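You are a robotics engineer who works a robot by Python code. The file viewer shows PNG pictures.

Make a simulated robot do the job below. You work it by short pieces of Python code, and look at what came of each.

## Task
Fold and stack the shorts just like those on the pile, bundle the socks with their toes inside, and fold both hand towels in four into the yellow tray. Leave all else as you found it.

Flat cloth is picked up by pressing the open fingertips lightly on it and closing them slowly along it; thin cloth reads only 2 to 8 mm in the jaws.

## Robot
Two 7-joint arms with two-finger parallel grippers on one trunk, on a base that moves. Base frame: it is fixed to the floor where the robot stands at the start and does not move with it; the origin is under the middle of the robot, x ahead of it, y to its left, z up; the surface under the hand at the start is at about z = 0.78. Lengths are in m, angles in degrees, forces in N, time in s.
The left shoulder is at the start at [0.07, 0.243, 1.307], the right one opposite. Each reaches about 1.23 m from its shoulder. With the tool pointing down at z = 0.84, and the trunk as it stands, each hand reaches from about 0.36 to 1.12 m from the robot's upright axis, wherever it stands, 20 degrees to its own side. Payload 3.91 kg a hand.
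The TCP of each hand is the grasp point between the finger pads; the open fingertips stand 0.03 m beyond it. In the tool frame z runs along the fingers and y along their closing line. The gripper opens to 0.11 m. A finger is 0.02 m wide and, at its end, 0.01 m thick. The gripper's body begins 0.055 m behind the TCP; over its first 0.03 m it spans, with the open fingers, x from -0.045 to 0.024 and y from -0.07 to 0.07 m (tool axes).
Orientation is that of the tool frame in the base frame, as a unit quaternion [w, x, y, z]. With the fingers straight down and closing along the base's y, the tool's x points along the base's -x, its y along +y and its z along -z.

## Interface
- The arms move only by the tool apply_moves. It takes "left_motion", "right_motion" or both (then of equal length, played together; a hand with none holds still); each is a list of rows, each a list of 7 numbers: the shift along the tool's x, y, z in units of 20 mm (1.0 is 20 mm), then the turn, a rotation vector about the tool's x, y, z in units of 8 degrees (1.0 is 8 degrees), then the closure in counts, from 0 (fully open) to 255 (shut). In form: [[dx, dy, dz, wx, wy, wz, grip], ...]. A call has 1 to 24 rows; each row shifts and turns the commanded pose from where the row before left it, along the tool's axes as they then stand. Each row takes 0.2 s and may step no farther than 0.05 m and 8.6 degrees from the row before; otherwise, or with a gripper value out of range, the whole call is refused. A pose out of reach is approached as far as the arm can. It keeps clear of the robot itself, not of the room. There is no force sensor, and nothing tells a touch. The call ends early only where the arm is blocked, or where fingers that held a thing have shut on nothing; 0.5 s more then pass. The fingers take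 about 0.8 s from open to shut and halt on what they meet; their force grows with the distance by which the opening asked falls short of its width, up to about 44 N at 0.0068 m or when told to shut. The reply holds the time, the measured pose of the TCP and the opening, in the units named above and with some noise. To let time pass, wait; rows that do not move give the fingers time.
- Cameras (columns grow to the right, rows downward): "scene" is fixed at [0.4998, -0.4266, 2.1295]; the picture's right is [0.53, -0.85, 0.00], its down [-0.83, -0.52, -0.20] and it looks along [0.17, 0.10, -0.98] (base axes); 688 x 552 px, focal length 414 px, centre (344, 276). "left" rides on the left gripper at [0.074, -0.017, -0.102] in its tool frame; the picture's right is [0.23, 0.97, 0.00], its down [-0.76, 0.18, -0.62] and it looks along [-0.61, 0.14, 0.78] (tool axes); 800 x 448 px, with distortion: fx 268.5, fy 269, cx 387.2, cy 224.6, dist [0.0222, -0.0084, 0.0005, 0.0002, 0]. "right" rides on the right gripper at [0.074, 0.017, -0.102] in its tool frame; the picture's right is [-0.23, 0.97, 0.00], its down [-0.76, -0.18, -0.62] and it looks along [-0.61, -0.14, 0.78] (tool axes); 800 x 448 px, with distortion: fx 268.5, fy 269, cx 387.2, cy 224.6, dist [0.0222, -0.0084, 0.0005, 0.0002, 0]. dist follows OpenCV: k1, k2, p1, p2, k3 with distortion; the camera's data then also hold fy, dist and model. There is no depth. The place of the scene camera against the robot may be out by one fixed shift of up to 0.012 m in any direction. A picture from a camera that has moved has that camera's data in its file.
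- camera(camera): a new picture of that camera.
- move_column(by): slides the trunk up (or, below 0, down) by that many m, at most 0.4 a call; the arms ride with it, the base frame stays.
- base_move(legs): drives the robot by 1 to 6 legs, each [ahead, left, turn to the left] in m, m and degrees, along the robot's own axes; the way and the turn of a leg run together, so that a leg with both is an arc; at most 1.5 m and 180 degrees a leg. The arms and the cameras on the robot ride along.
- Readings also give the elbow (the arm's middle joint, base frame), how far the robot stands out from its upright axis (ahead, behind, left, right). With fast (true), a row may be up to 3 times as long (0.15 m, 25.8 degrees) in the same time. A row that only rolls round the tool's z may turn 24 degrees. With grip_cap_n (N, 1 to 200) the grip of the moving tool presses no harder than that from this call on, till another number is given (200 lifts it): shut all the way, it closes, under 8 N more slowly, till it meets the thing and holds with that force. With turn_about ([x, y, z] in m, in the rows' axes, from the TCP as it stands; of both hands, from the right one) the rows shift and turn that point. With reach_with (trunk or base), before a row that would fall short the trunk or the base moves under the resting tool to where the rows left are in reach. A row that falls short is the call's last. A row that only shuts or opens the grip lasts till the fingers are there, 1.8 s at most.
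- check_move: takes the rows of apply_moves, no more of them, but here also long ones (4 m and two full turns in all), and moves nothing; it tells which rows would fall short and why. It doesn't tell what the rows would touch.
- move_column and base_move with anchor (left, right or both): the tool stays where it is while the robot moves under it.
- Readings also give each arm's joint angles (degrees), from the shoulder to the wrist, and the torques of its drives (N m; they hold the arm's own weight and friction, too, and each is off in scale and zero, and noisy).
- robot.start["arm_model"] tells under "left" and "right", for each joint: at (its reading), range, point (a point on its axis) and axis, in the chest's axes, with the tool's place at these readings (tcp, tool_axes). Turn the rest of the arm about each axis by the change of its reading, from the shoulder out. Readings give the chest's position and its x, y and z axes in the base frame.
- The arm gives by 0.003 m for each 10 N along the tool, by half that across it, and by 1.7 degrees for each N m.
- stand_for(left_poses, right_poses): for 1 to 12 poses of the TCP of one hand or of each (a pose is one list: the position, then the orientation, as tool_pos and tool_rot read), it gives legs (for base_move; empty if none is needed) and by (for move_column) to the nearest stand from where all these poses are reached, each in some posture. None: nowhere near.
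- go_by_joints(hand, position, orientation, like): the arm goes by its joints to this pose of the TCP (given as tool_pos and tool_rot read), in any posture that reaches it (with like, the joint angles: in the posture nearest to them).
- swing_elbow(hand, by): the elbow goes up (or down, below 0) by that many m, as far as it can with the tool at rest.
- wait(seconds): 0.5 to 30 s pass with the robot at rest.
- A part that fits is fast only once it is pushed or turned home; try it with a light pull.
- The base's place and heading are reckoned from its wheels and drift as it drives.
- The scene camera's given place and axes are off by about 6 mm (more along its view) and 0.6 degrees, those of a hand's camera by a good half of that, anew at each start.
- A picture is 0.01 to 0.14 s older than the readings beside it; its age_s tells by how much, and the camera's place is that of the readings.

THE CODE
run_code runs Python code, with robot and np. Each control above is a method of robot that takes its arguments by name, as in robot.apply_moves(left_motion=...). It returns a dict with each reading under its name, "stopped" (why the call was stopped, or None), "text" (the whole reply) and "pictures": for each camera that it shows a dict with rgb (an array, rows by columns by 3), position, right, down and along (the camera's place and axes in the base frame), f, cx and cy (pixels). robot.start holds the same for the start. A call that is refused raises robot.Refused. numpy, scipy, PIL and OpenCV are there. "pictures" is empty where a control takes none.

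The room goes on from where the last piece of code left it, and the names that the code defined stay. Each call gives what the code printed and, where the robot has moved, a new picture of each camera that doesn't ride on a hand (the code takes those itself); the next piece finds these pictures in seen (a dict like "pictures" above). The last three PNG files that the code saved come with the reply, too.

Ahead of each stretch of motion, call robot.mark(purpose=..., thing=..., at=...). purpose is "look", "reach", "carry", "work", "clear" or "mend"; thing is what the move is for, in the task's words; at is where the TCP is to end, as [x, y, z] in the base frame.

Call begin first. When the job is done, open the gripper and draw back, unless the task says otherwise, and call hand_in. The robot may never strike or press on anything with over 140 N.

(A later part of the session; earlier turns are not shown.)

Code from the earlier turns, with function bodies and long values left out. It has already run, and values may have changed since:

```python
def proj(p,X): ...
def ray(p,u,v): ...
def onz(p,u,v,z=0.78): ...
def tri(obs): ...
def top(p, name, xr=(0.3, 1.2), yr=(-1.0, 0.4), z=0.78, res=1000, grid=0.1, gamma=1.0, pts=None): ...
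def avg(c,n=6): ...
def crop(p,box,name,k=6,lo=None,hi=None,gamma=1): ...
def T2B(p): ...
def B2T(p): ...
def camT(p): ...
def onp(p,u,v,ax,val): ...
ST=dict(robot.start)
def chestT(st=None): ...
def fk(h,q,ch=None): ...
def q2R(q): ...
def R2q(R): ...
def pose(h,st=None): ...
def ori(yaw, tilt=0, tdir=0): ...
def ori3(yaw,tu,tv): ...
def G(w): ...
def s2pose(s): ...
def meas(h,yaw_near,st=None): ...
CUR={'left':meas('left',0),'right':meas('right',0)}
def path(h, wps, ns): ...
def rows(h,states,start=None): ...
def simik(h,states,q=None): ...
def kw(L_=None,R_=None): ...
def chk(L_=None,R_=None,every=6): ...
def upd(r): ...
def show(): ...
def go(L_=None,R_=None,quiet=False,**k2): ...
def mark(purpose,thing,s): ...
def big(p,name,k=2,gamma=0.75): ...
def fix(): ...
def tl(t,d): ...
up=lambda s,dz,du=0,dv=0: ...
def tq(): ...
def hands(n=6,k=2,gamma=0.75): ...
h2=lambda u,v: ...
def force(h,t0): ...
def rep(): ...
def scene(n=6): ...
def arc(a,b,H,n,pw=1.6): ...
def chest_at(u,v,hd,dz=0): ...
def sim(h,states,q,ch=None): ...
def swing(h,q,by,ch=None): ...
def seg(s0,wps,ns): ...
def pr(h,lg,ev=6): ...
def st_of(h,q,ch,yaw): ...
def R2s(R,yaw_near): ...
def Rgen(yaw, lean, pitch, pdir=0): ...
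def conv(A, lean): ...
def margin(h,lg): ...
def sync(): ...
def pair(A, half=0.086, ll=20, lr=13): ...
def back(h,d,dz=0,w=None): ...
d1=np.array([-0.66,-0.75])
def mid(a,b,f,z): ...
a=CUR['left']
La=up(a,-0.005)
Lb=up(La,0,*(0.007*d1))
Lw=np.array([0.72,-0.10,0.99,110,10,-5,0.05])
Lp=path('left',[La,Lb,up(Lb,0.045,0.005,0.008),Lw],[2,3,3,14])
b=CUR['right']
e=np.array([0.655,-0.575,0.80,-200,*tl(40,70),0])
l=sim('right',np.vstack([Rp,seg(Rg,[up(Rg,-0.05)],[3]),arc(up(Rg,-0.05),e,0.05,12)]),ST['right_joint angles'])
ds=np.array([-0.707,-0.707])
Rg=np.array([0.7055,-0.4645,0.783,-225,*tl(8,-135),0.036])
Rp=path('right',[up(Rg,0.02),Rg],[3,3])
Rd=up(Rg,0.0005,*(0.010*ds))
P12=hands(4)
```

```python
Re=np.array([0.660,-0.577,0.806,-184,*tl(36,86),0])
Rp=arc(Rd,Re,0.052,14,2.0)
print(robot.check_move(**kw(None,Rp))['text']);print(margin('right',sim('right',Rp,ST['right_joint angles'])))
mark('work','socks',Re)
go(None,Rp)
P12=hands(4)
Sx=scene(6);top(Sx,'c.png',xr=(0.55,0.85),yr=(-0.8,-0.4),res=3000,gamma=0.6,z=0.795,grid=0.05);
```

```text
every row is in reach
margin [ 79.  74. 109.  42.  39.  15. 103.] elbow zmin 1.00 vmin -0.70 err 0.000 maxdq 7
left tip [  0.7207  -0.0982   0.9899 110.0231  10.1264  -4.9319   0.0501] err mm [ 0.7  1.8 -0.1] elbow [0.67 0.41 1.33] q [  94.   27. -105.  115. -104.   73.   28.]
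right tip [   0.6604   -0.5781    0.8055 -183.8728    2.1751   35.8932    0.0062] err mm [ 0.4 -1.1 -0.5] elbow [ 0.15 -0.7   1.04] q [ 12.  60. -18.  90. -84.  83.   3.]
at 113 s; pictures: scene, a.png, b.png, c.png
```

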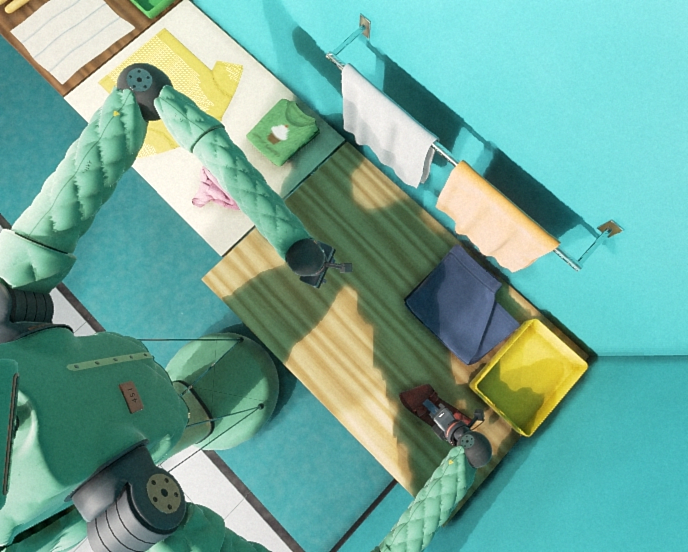

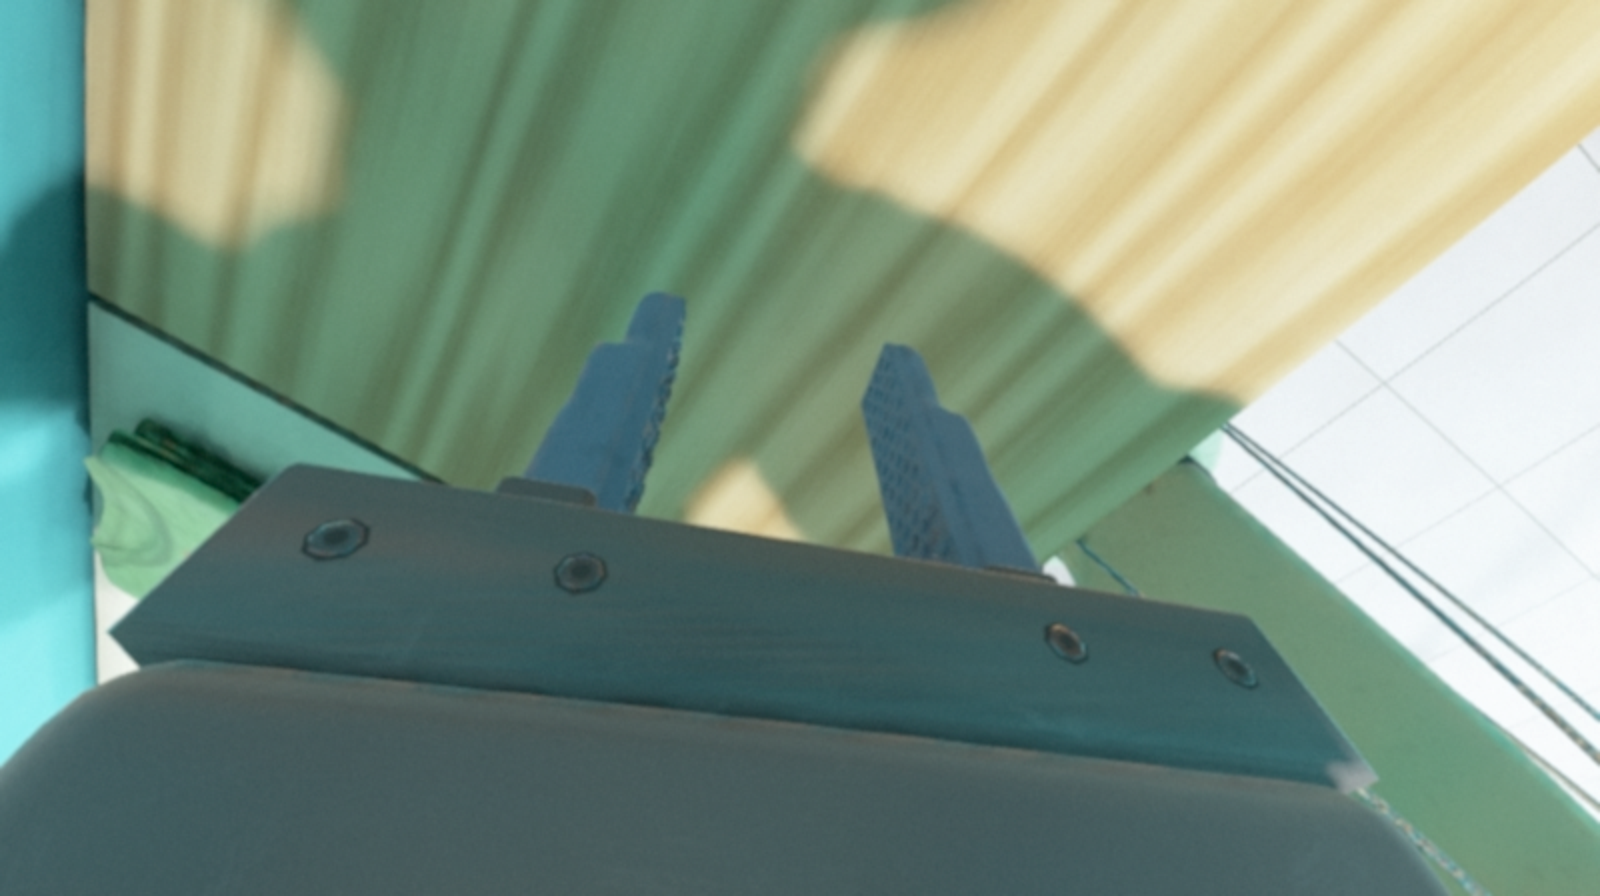

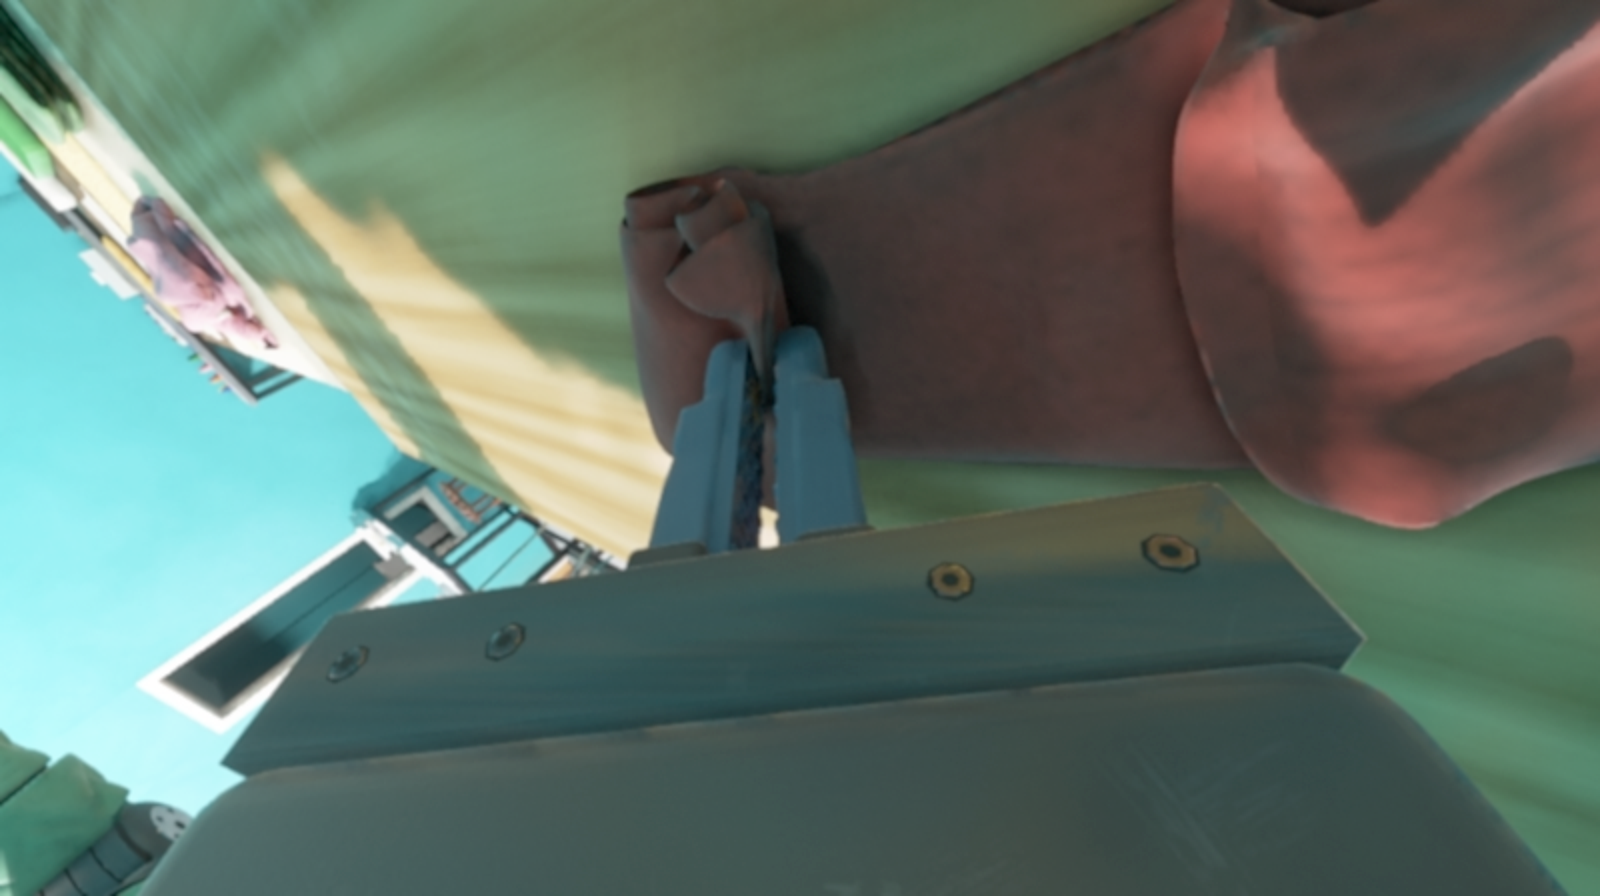

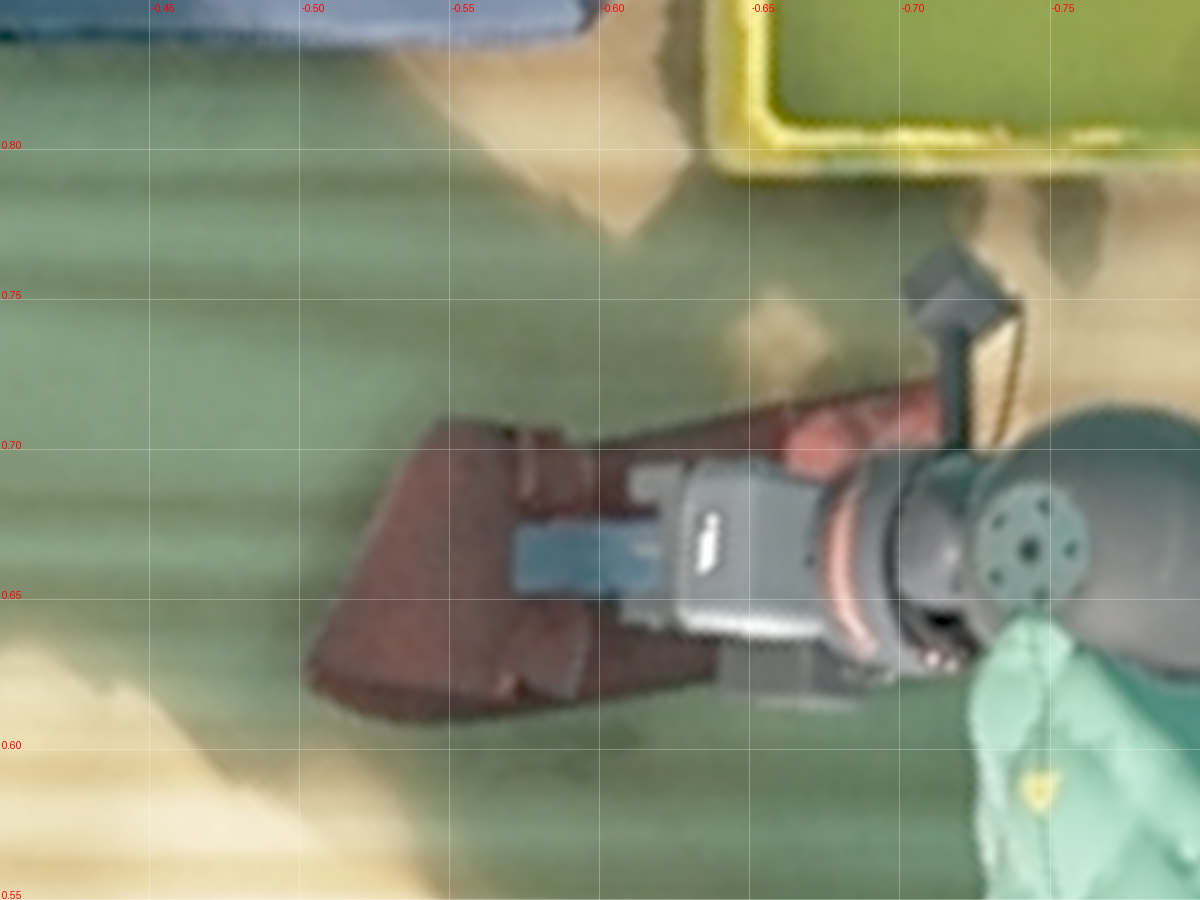

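```python
Ra=up(Re,-0.006,0,-0.003);Rb=up(Ra,0.003,0,0);Rb[6]=0.026
Rg=np.array([0.684,-0.70,0.845,-168,*tl(10,102),0.06])
Rp=path('right',[Ra,Rb,Rb,up(Rb,0.035,0,-0.028),Rg],[2,3,1,3,7])
print(robot.check_move(**kw(None,Rp))['text']);print(margin('right',sim('right',Rp,ST['right_joint angles'])))
mark('reach','socks',Rg)
go(None,Rp)
P12=hands(4)
top(P12['right'],'a.png',xr=(0.58,0.8),yr=(-0.78,-0.48),res=4000,gamma=0.7,z=0.795,grid=0.02);
Sx=scene(6);top(Sx,'c.png',xr=(0.55,0.85),yr=(-0.8,-0.4),res=3000,gamma=0.6,z=0.795,grid=0.05);
```

```text
every row is in reach
margin [ 78.  82. 120.  55.  60.  24. 161.] elbow zmin 1.03 vmin -0.71 err 0.000 maxdq 6
left tip [  0.7208  -0.0982   0.9897 110.0231  10.1264  -4.9319   0.0501] err mm [ 0.8  1.8 -0.3] elbow [0.67 0.41 1.33] q [  94.   27. -105.  116. -104.   73.   28.]
right tip [   0.6849   -0.7012    0.8441 -168.0301   -2.3386    9.8265    0.0602] err mm [ 0.9 -1.2 -0.9] elbow [ 0.18 -0.72  1.09] q [  24.   64.  -26.   87. -104.   90.  -10.]
at 116 s; pictures: scene, b.png, a.png, c.png
```

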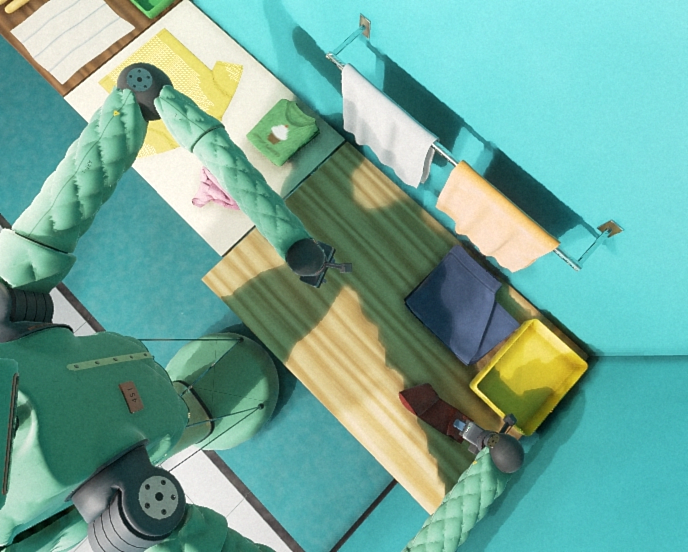

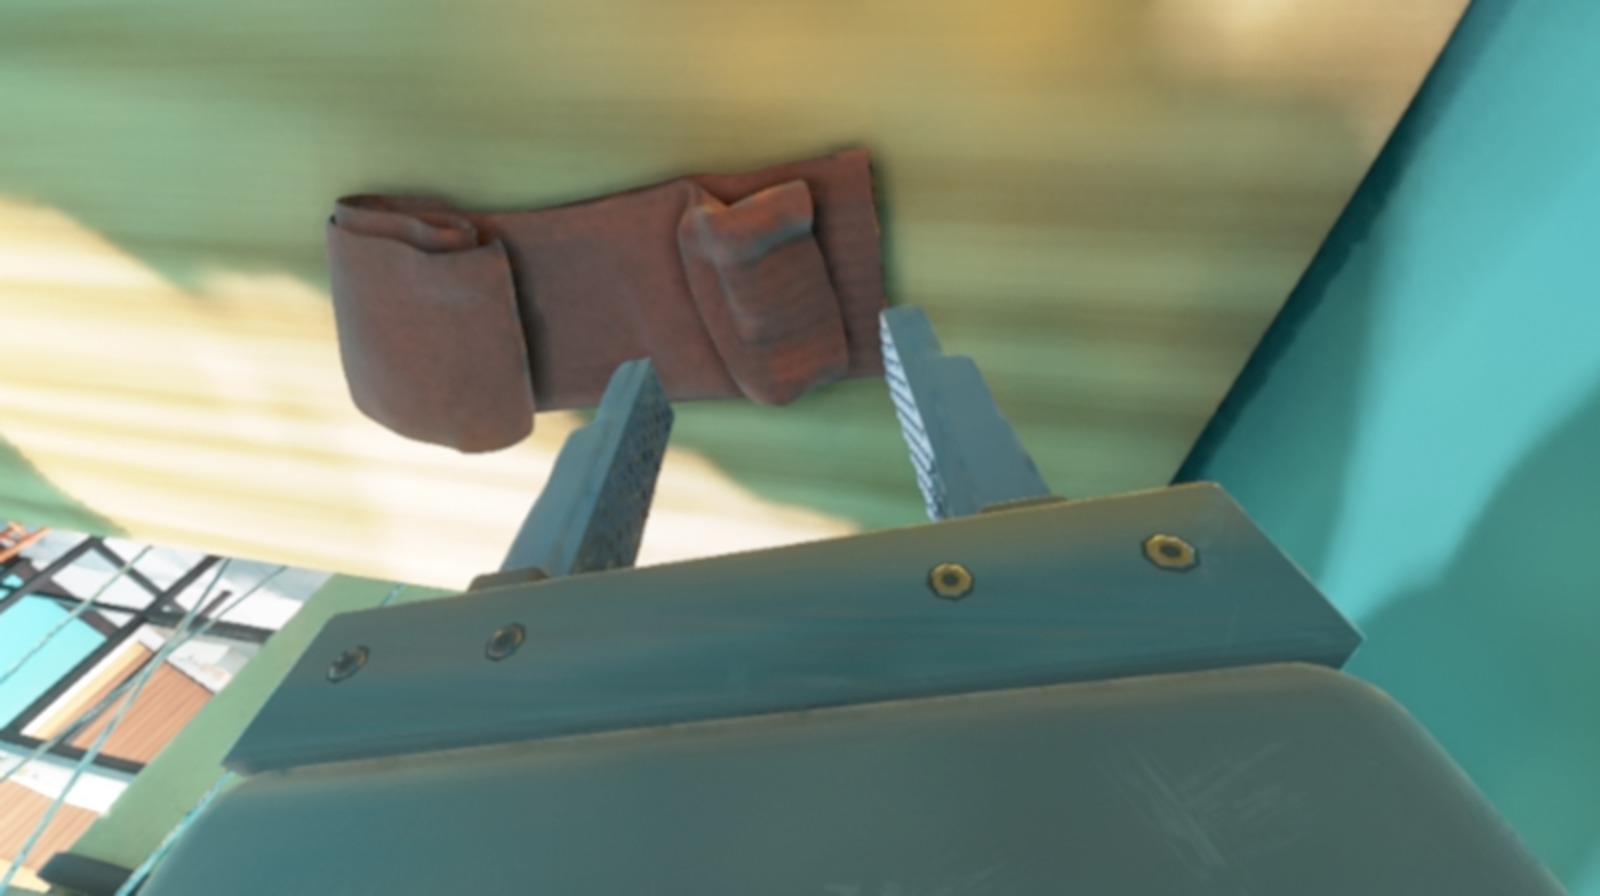

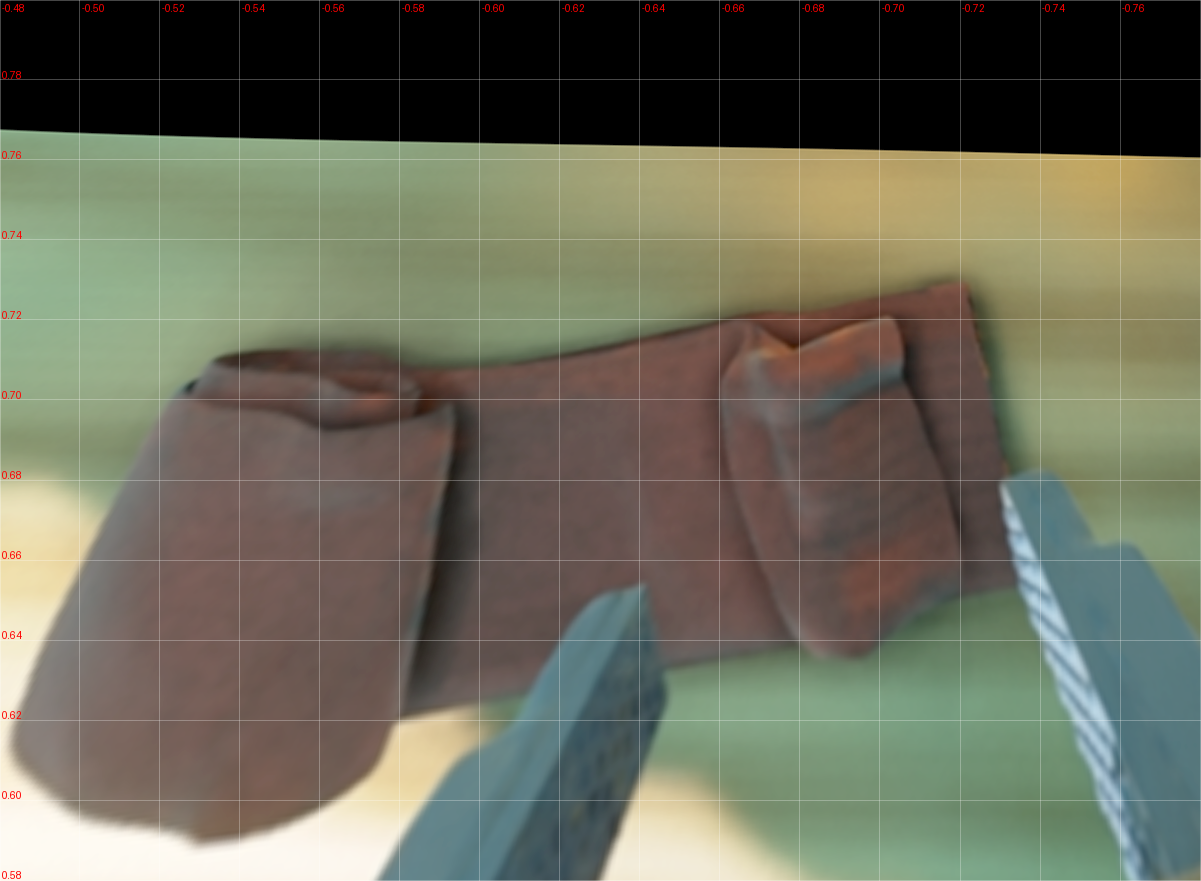

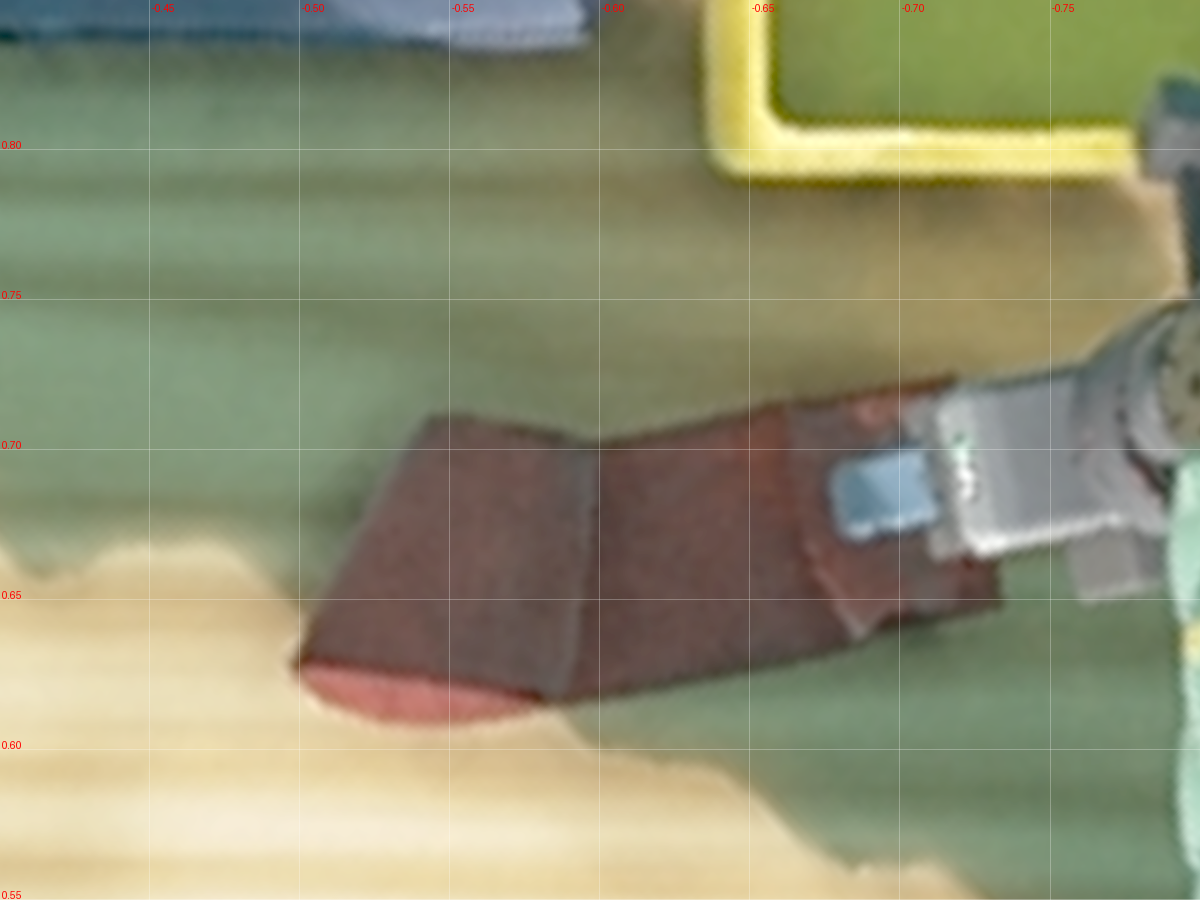

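```python
d3=np.array([0.2,-0.98])
c=np.array([0.691,-0.729])-0.025*d3
Rg=np.array([*c,0.782,-168,*tl(1.5,102),0.039])
t0={h:np.array(ST[h+'_joint torques']) for h in CUR}
go(None,path('right',[up(Rg,0.022),Rg],[4,3]),quiet=True);rep()
Rd=up(Rg,0,*(-0.015*d3));Rd[6]=0
mark('work','socks',Rd)
go(None,np.vstack([path('right',[Rd],[7]),Rd]),quiet=True);rep()
P12=hands(4)
```

```text
left cmd z 0.9900 meas z 0.9898 err [ 0.5  2.  -0.2] F [-0.9  1.3  1.7] w 0.0501
right cmd z 0.7820 meas z 0.7843 err [ 0.9 -1.3  2.3] F [-2.8  1.3  9. ] w 0.0381
left cmd z 0.9900 meas z 0.9899 err [ 0.5  1.8 -0.1] F [-0.4 -0.9  0.6] w 0.0501
right cmd z 0.7820 meas z 0.7849 err [ 1.8 -3.2  2.9] F [-2.4 -2.2 11. ] w 0.0056
at 120 s; pictures: scene, a.png, b.png
```

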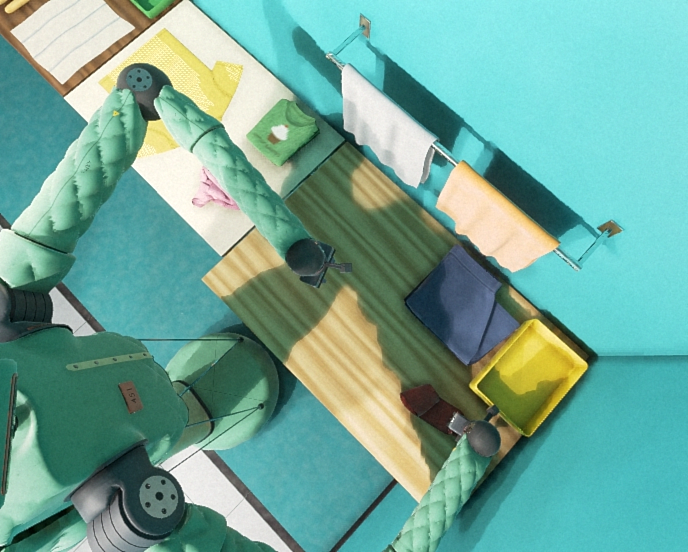

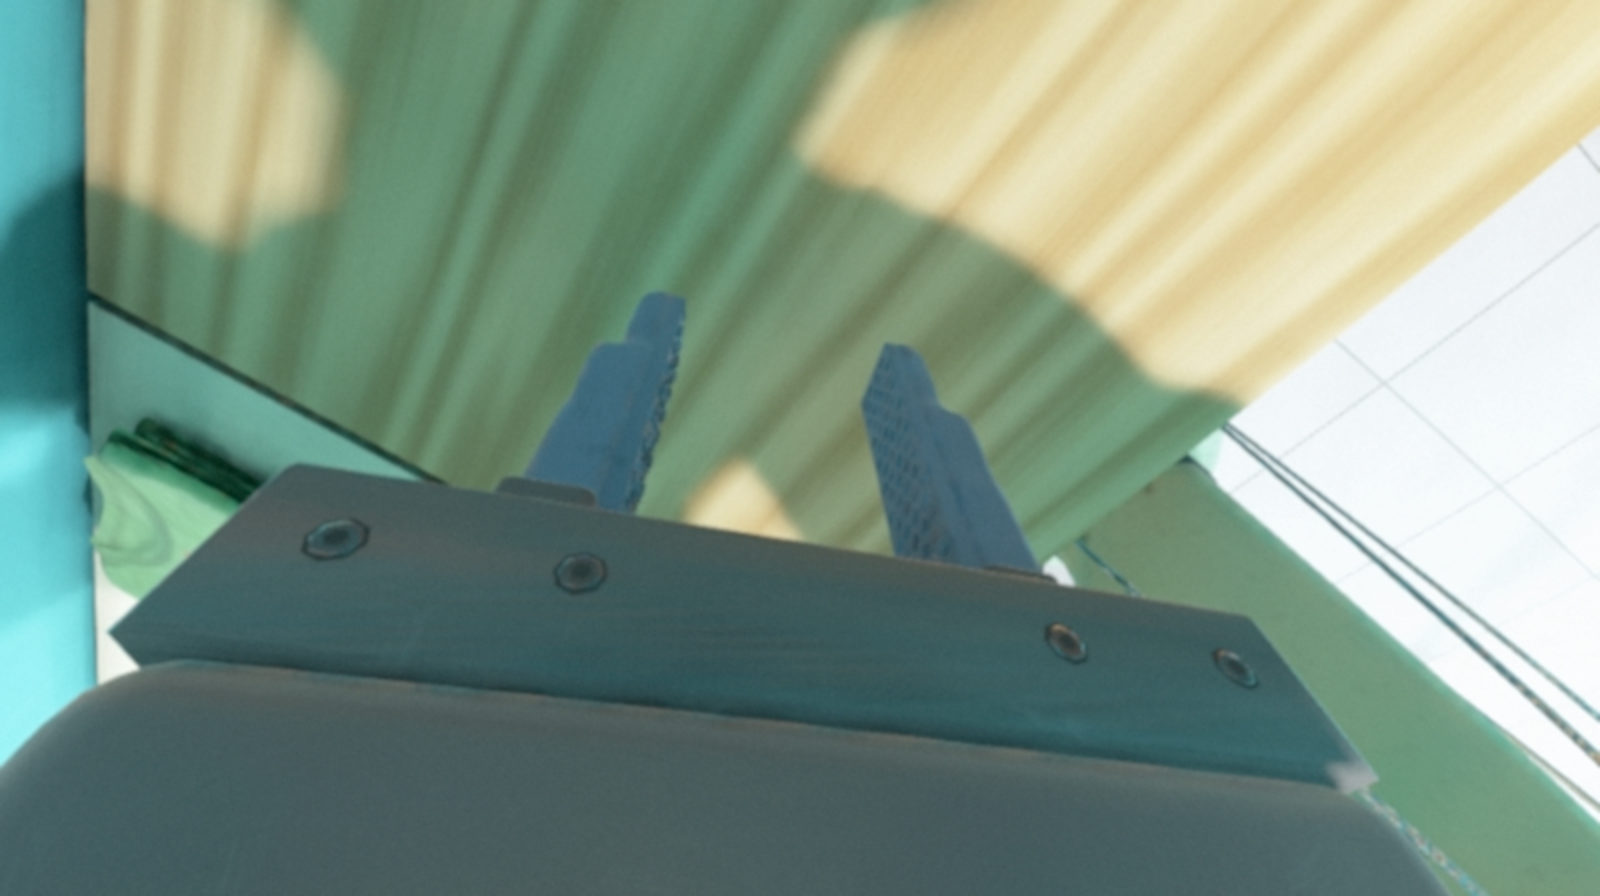

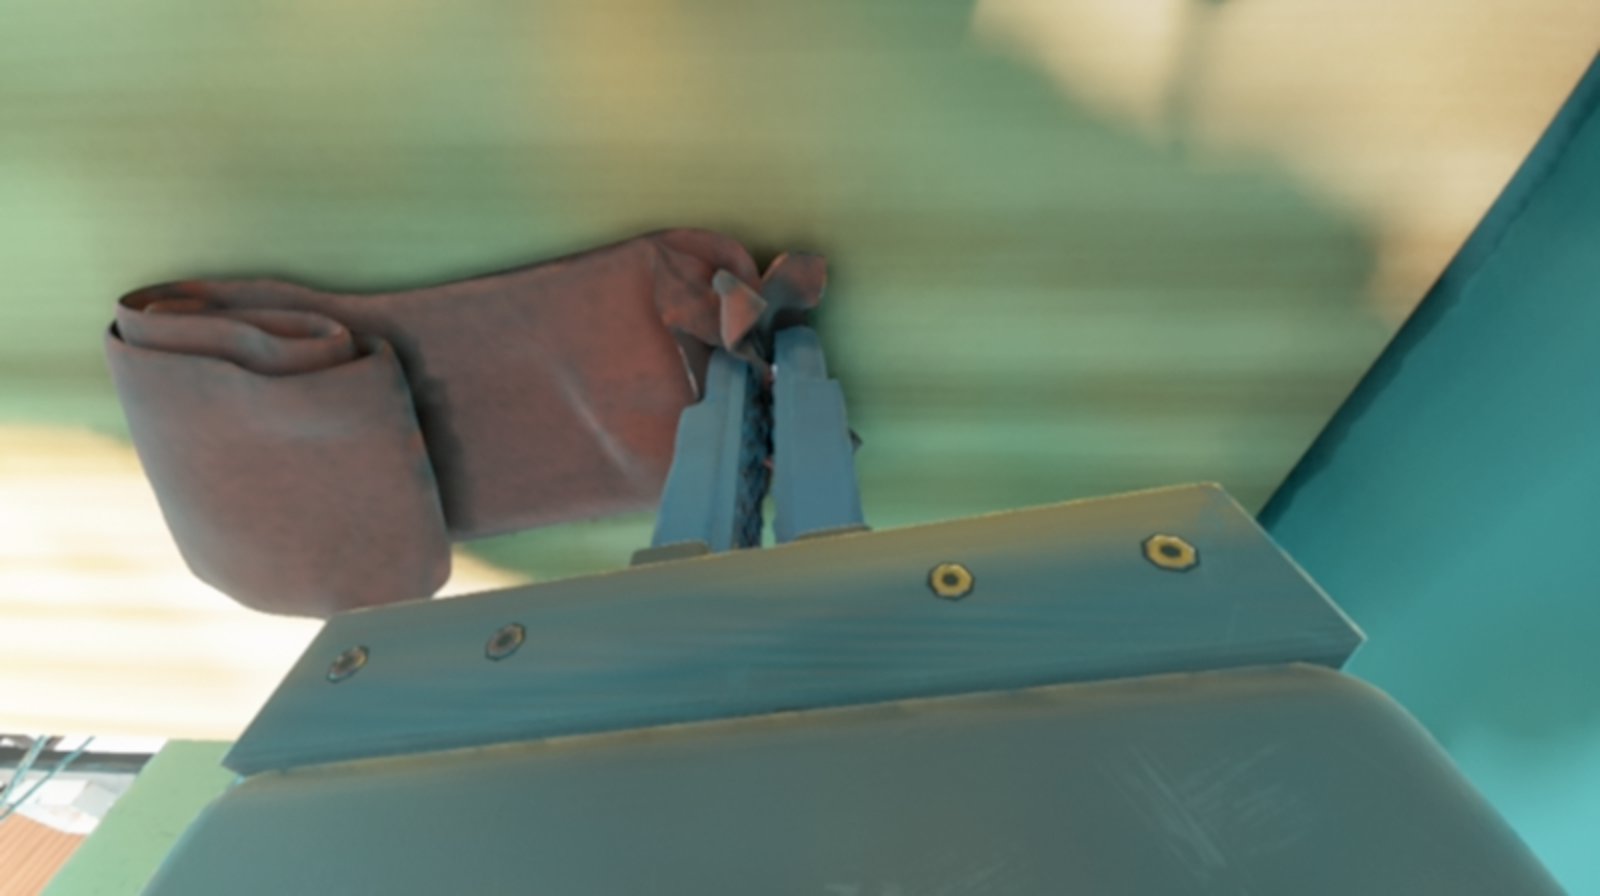

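```python
Re=np.array([0.664,-0.530,0.815,-186,*tl(15,-96),0])
Rp=arc(Rd,Re,0.058,14,2.2)
print(robot.check_move(**kw(None,Rp))['text']);print(margin('right',sim('right',Rp,ST['right_joint angles'])))
mark('work','socks',Re)
go(None,Rp)
P12=hands(4)
Sx=scene(6);top(Sx,'c.png',xr=(0.55,0.85),yr=(-0.8,-0.4),res=3000,gamma=0.6,z=0.795,grid=0.05);
```

```text
every row is in reach
margin [ 89.  80. 110.  37.  31.  15. 139.] elbow zmin 1.03 vmin -0.71 err 0.000 maxdq 4
left tip [  0.7208  -0.0981   0.9898 110.0231  10.1264  -4.9319   0.0501] err mm [ 0.8  1.9 -0.2] elbow [0.68 0.41 1.33] q [  94.   27. -105.  115. -104.   73.   28.]
right tip [   0.6651   -0.5317    0.815  -185.5471   -1.4541  -14.5863    0.005 ] err mm [ 1.1 -1.7 -0. ] elbow [ 0.21 -0.68  1.03] q [  24.   58.  -36.  109. -133.  100.   33.]
at 124 s; pictures: scene, a.png, b.png, c.png
```

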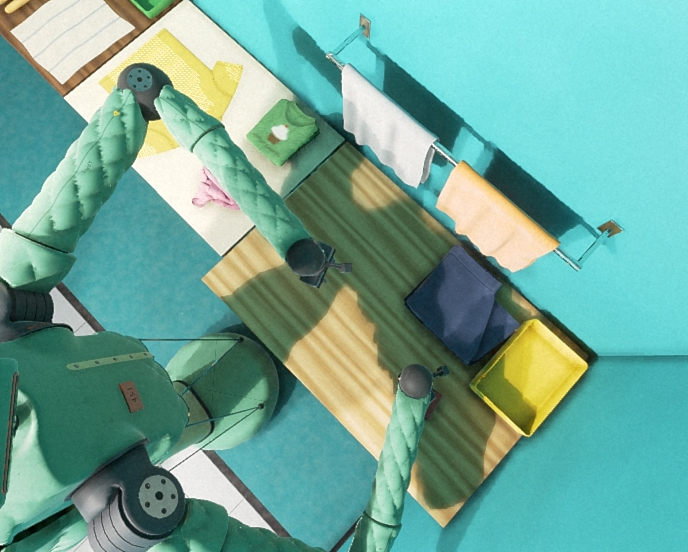

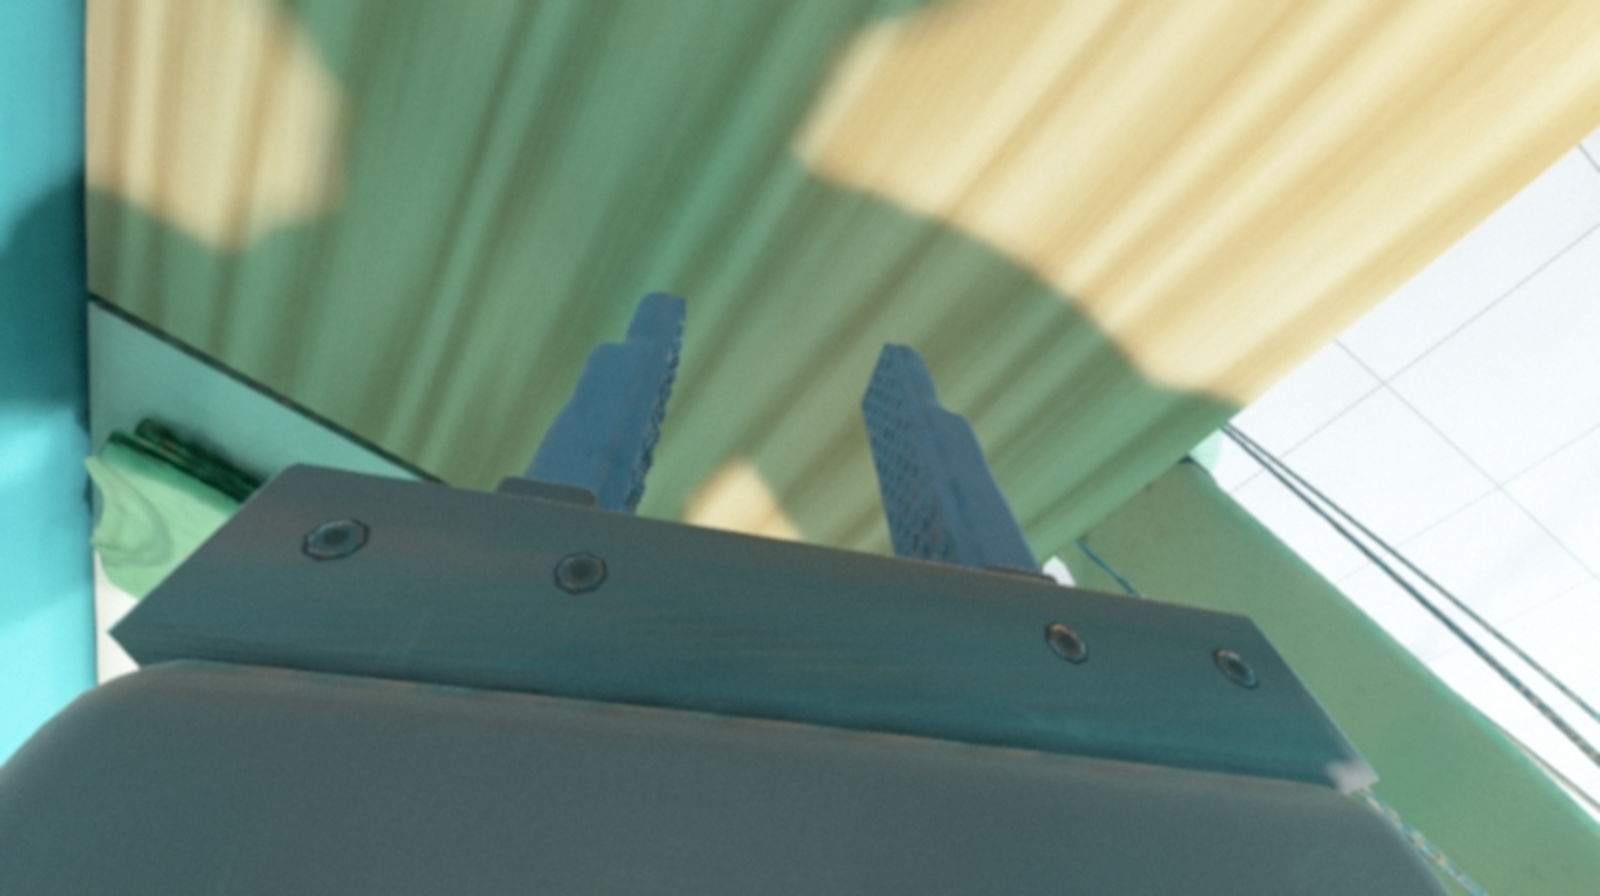

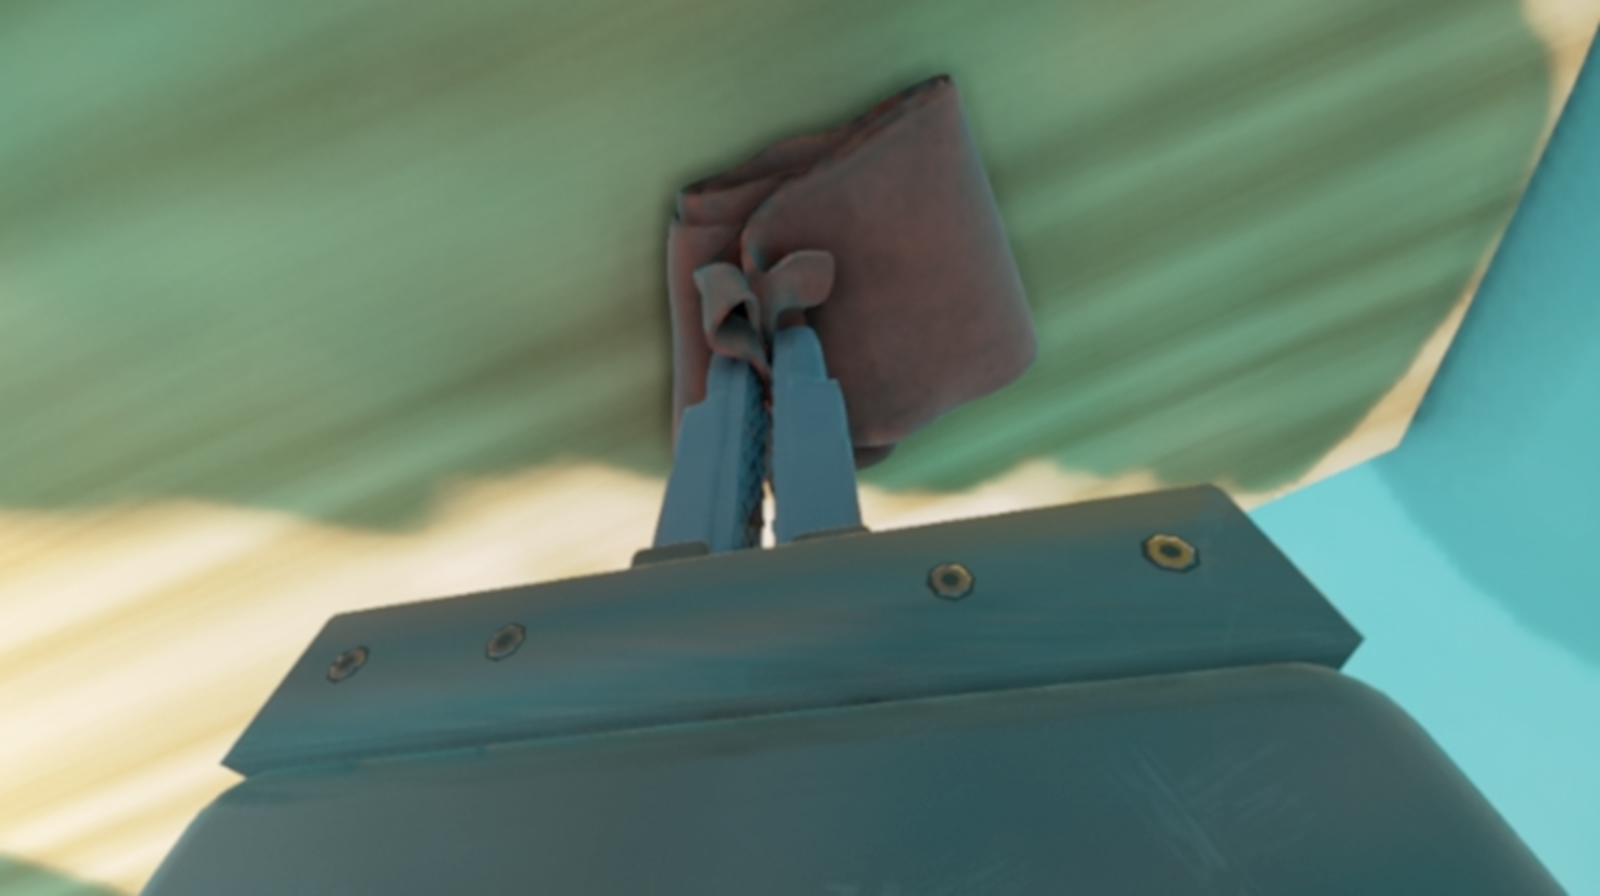

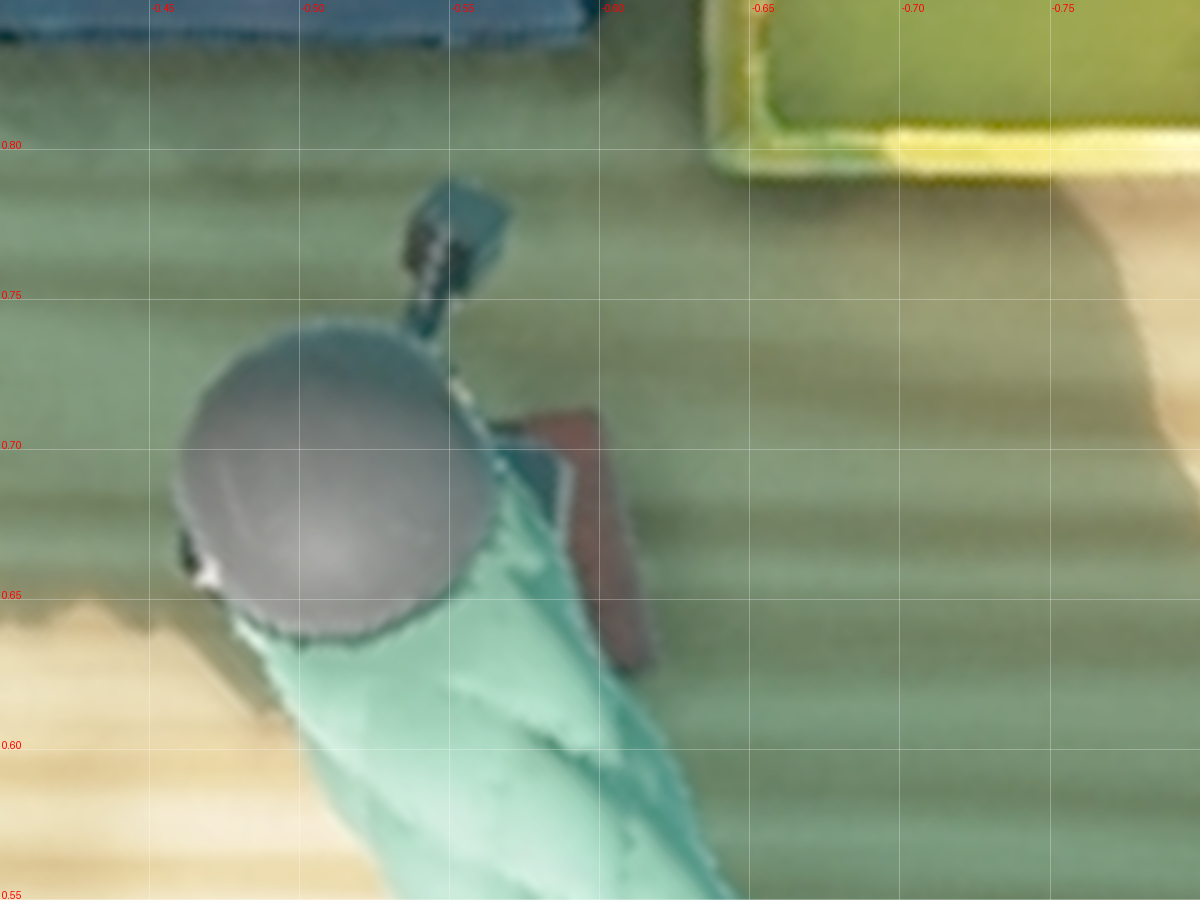

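```python
Ra=up(Re,-0.011,0,0.003);Rb=up(Ra,0.002,0,0.004);Rb[6]=0.028
Rc=up(Rb,0.06,0.003,0.018)
Rd=np.array([0.72,-0.42,0.98,-165,3,-6,0.05])
Rp=path('right',[Ra,Rb,Rb,Rc,Rd],[2,3,1,4,5])
print(robot.check_move(**kw(None,Rp))['text']);print(margin('right',sim('right',Rp,ST['right_joint angles'])))
mark('clear','socks',Rd)
go(None,Rp)
pr_=camT(avg('right',5));big(pr_,'b.png')
Sx=scene(8);top(Sx,'c.png',xr=(0.55,0.85),yr=(-0.8,-0.4),res=3000,gamma=0.6,z=0.80,grid=0.05);
```

```text
every row is in reach
margin [ 90.  74. 110.  30.  30.   4. 137.] elbow zmin 1.03 vmin -0.68 err 0.000 maxdq 5
left tip [  0.7209  -0.098    0.9895 109.9364  10.0606  -5.0368   0.0501] err mm [ 0.9  2.  -0.5] elbow [0.68 0.41 1.33] q [  94.   27. -105.  116. -104.   73.   28.]
right tip [   0.7205   -0.4217    0.9795 -164.8153    2.6339   -5.967     0.0501] err mm [ 0.5 -1.7 -0.5] elbow [ 0.31 -0.69  1.11] q [  48.   58.  -49.  114. -115.  104.   24.]
at 127 s; pictures: scene, b.png, c.png
```

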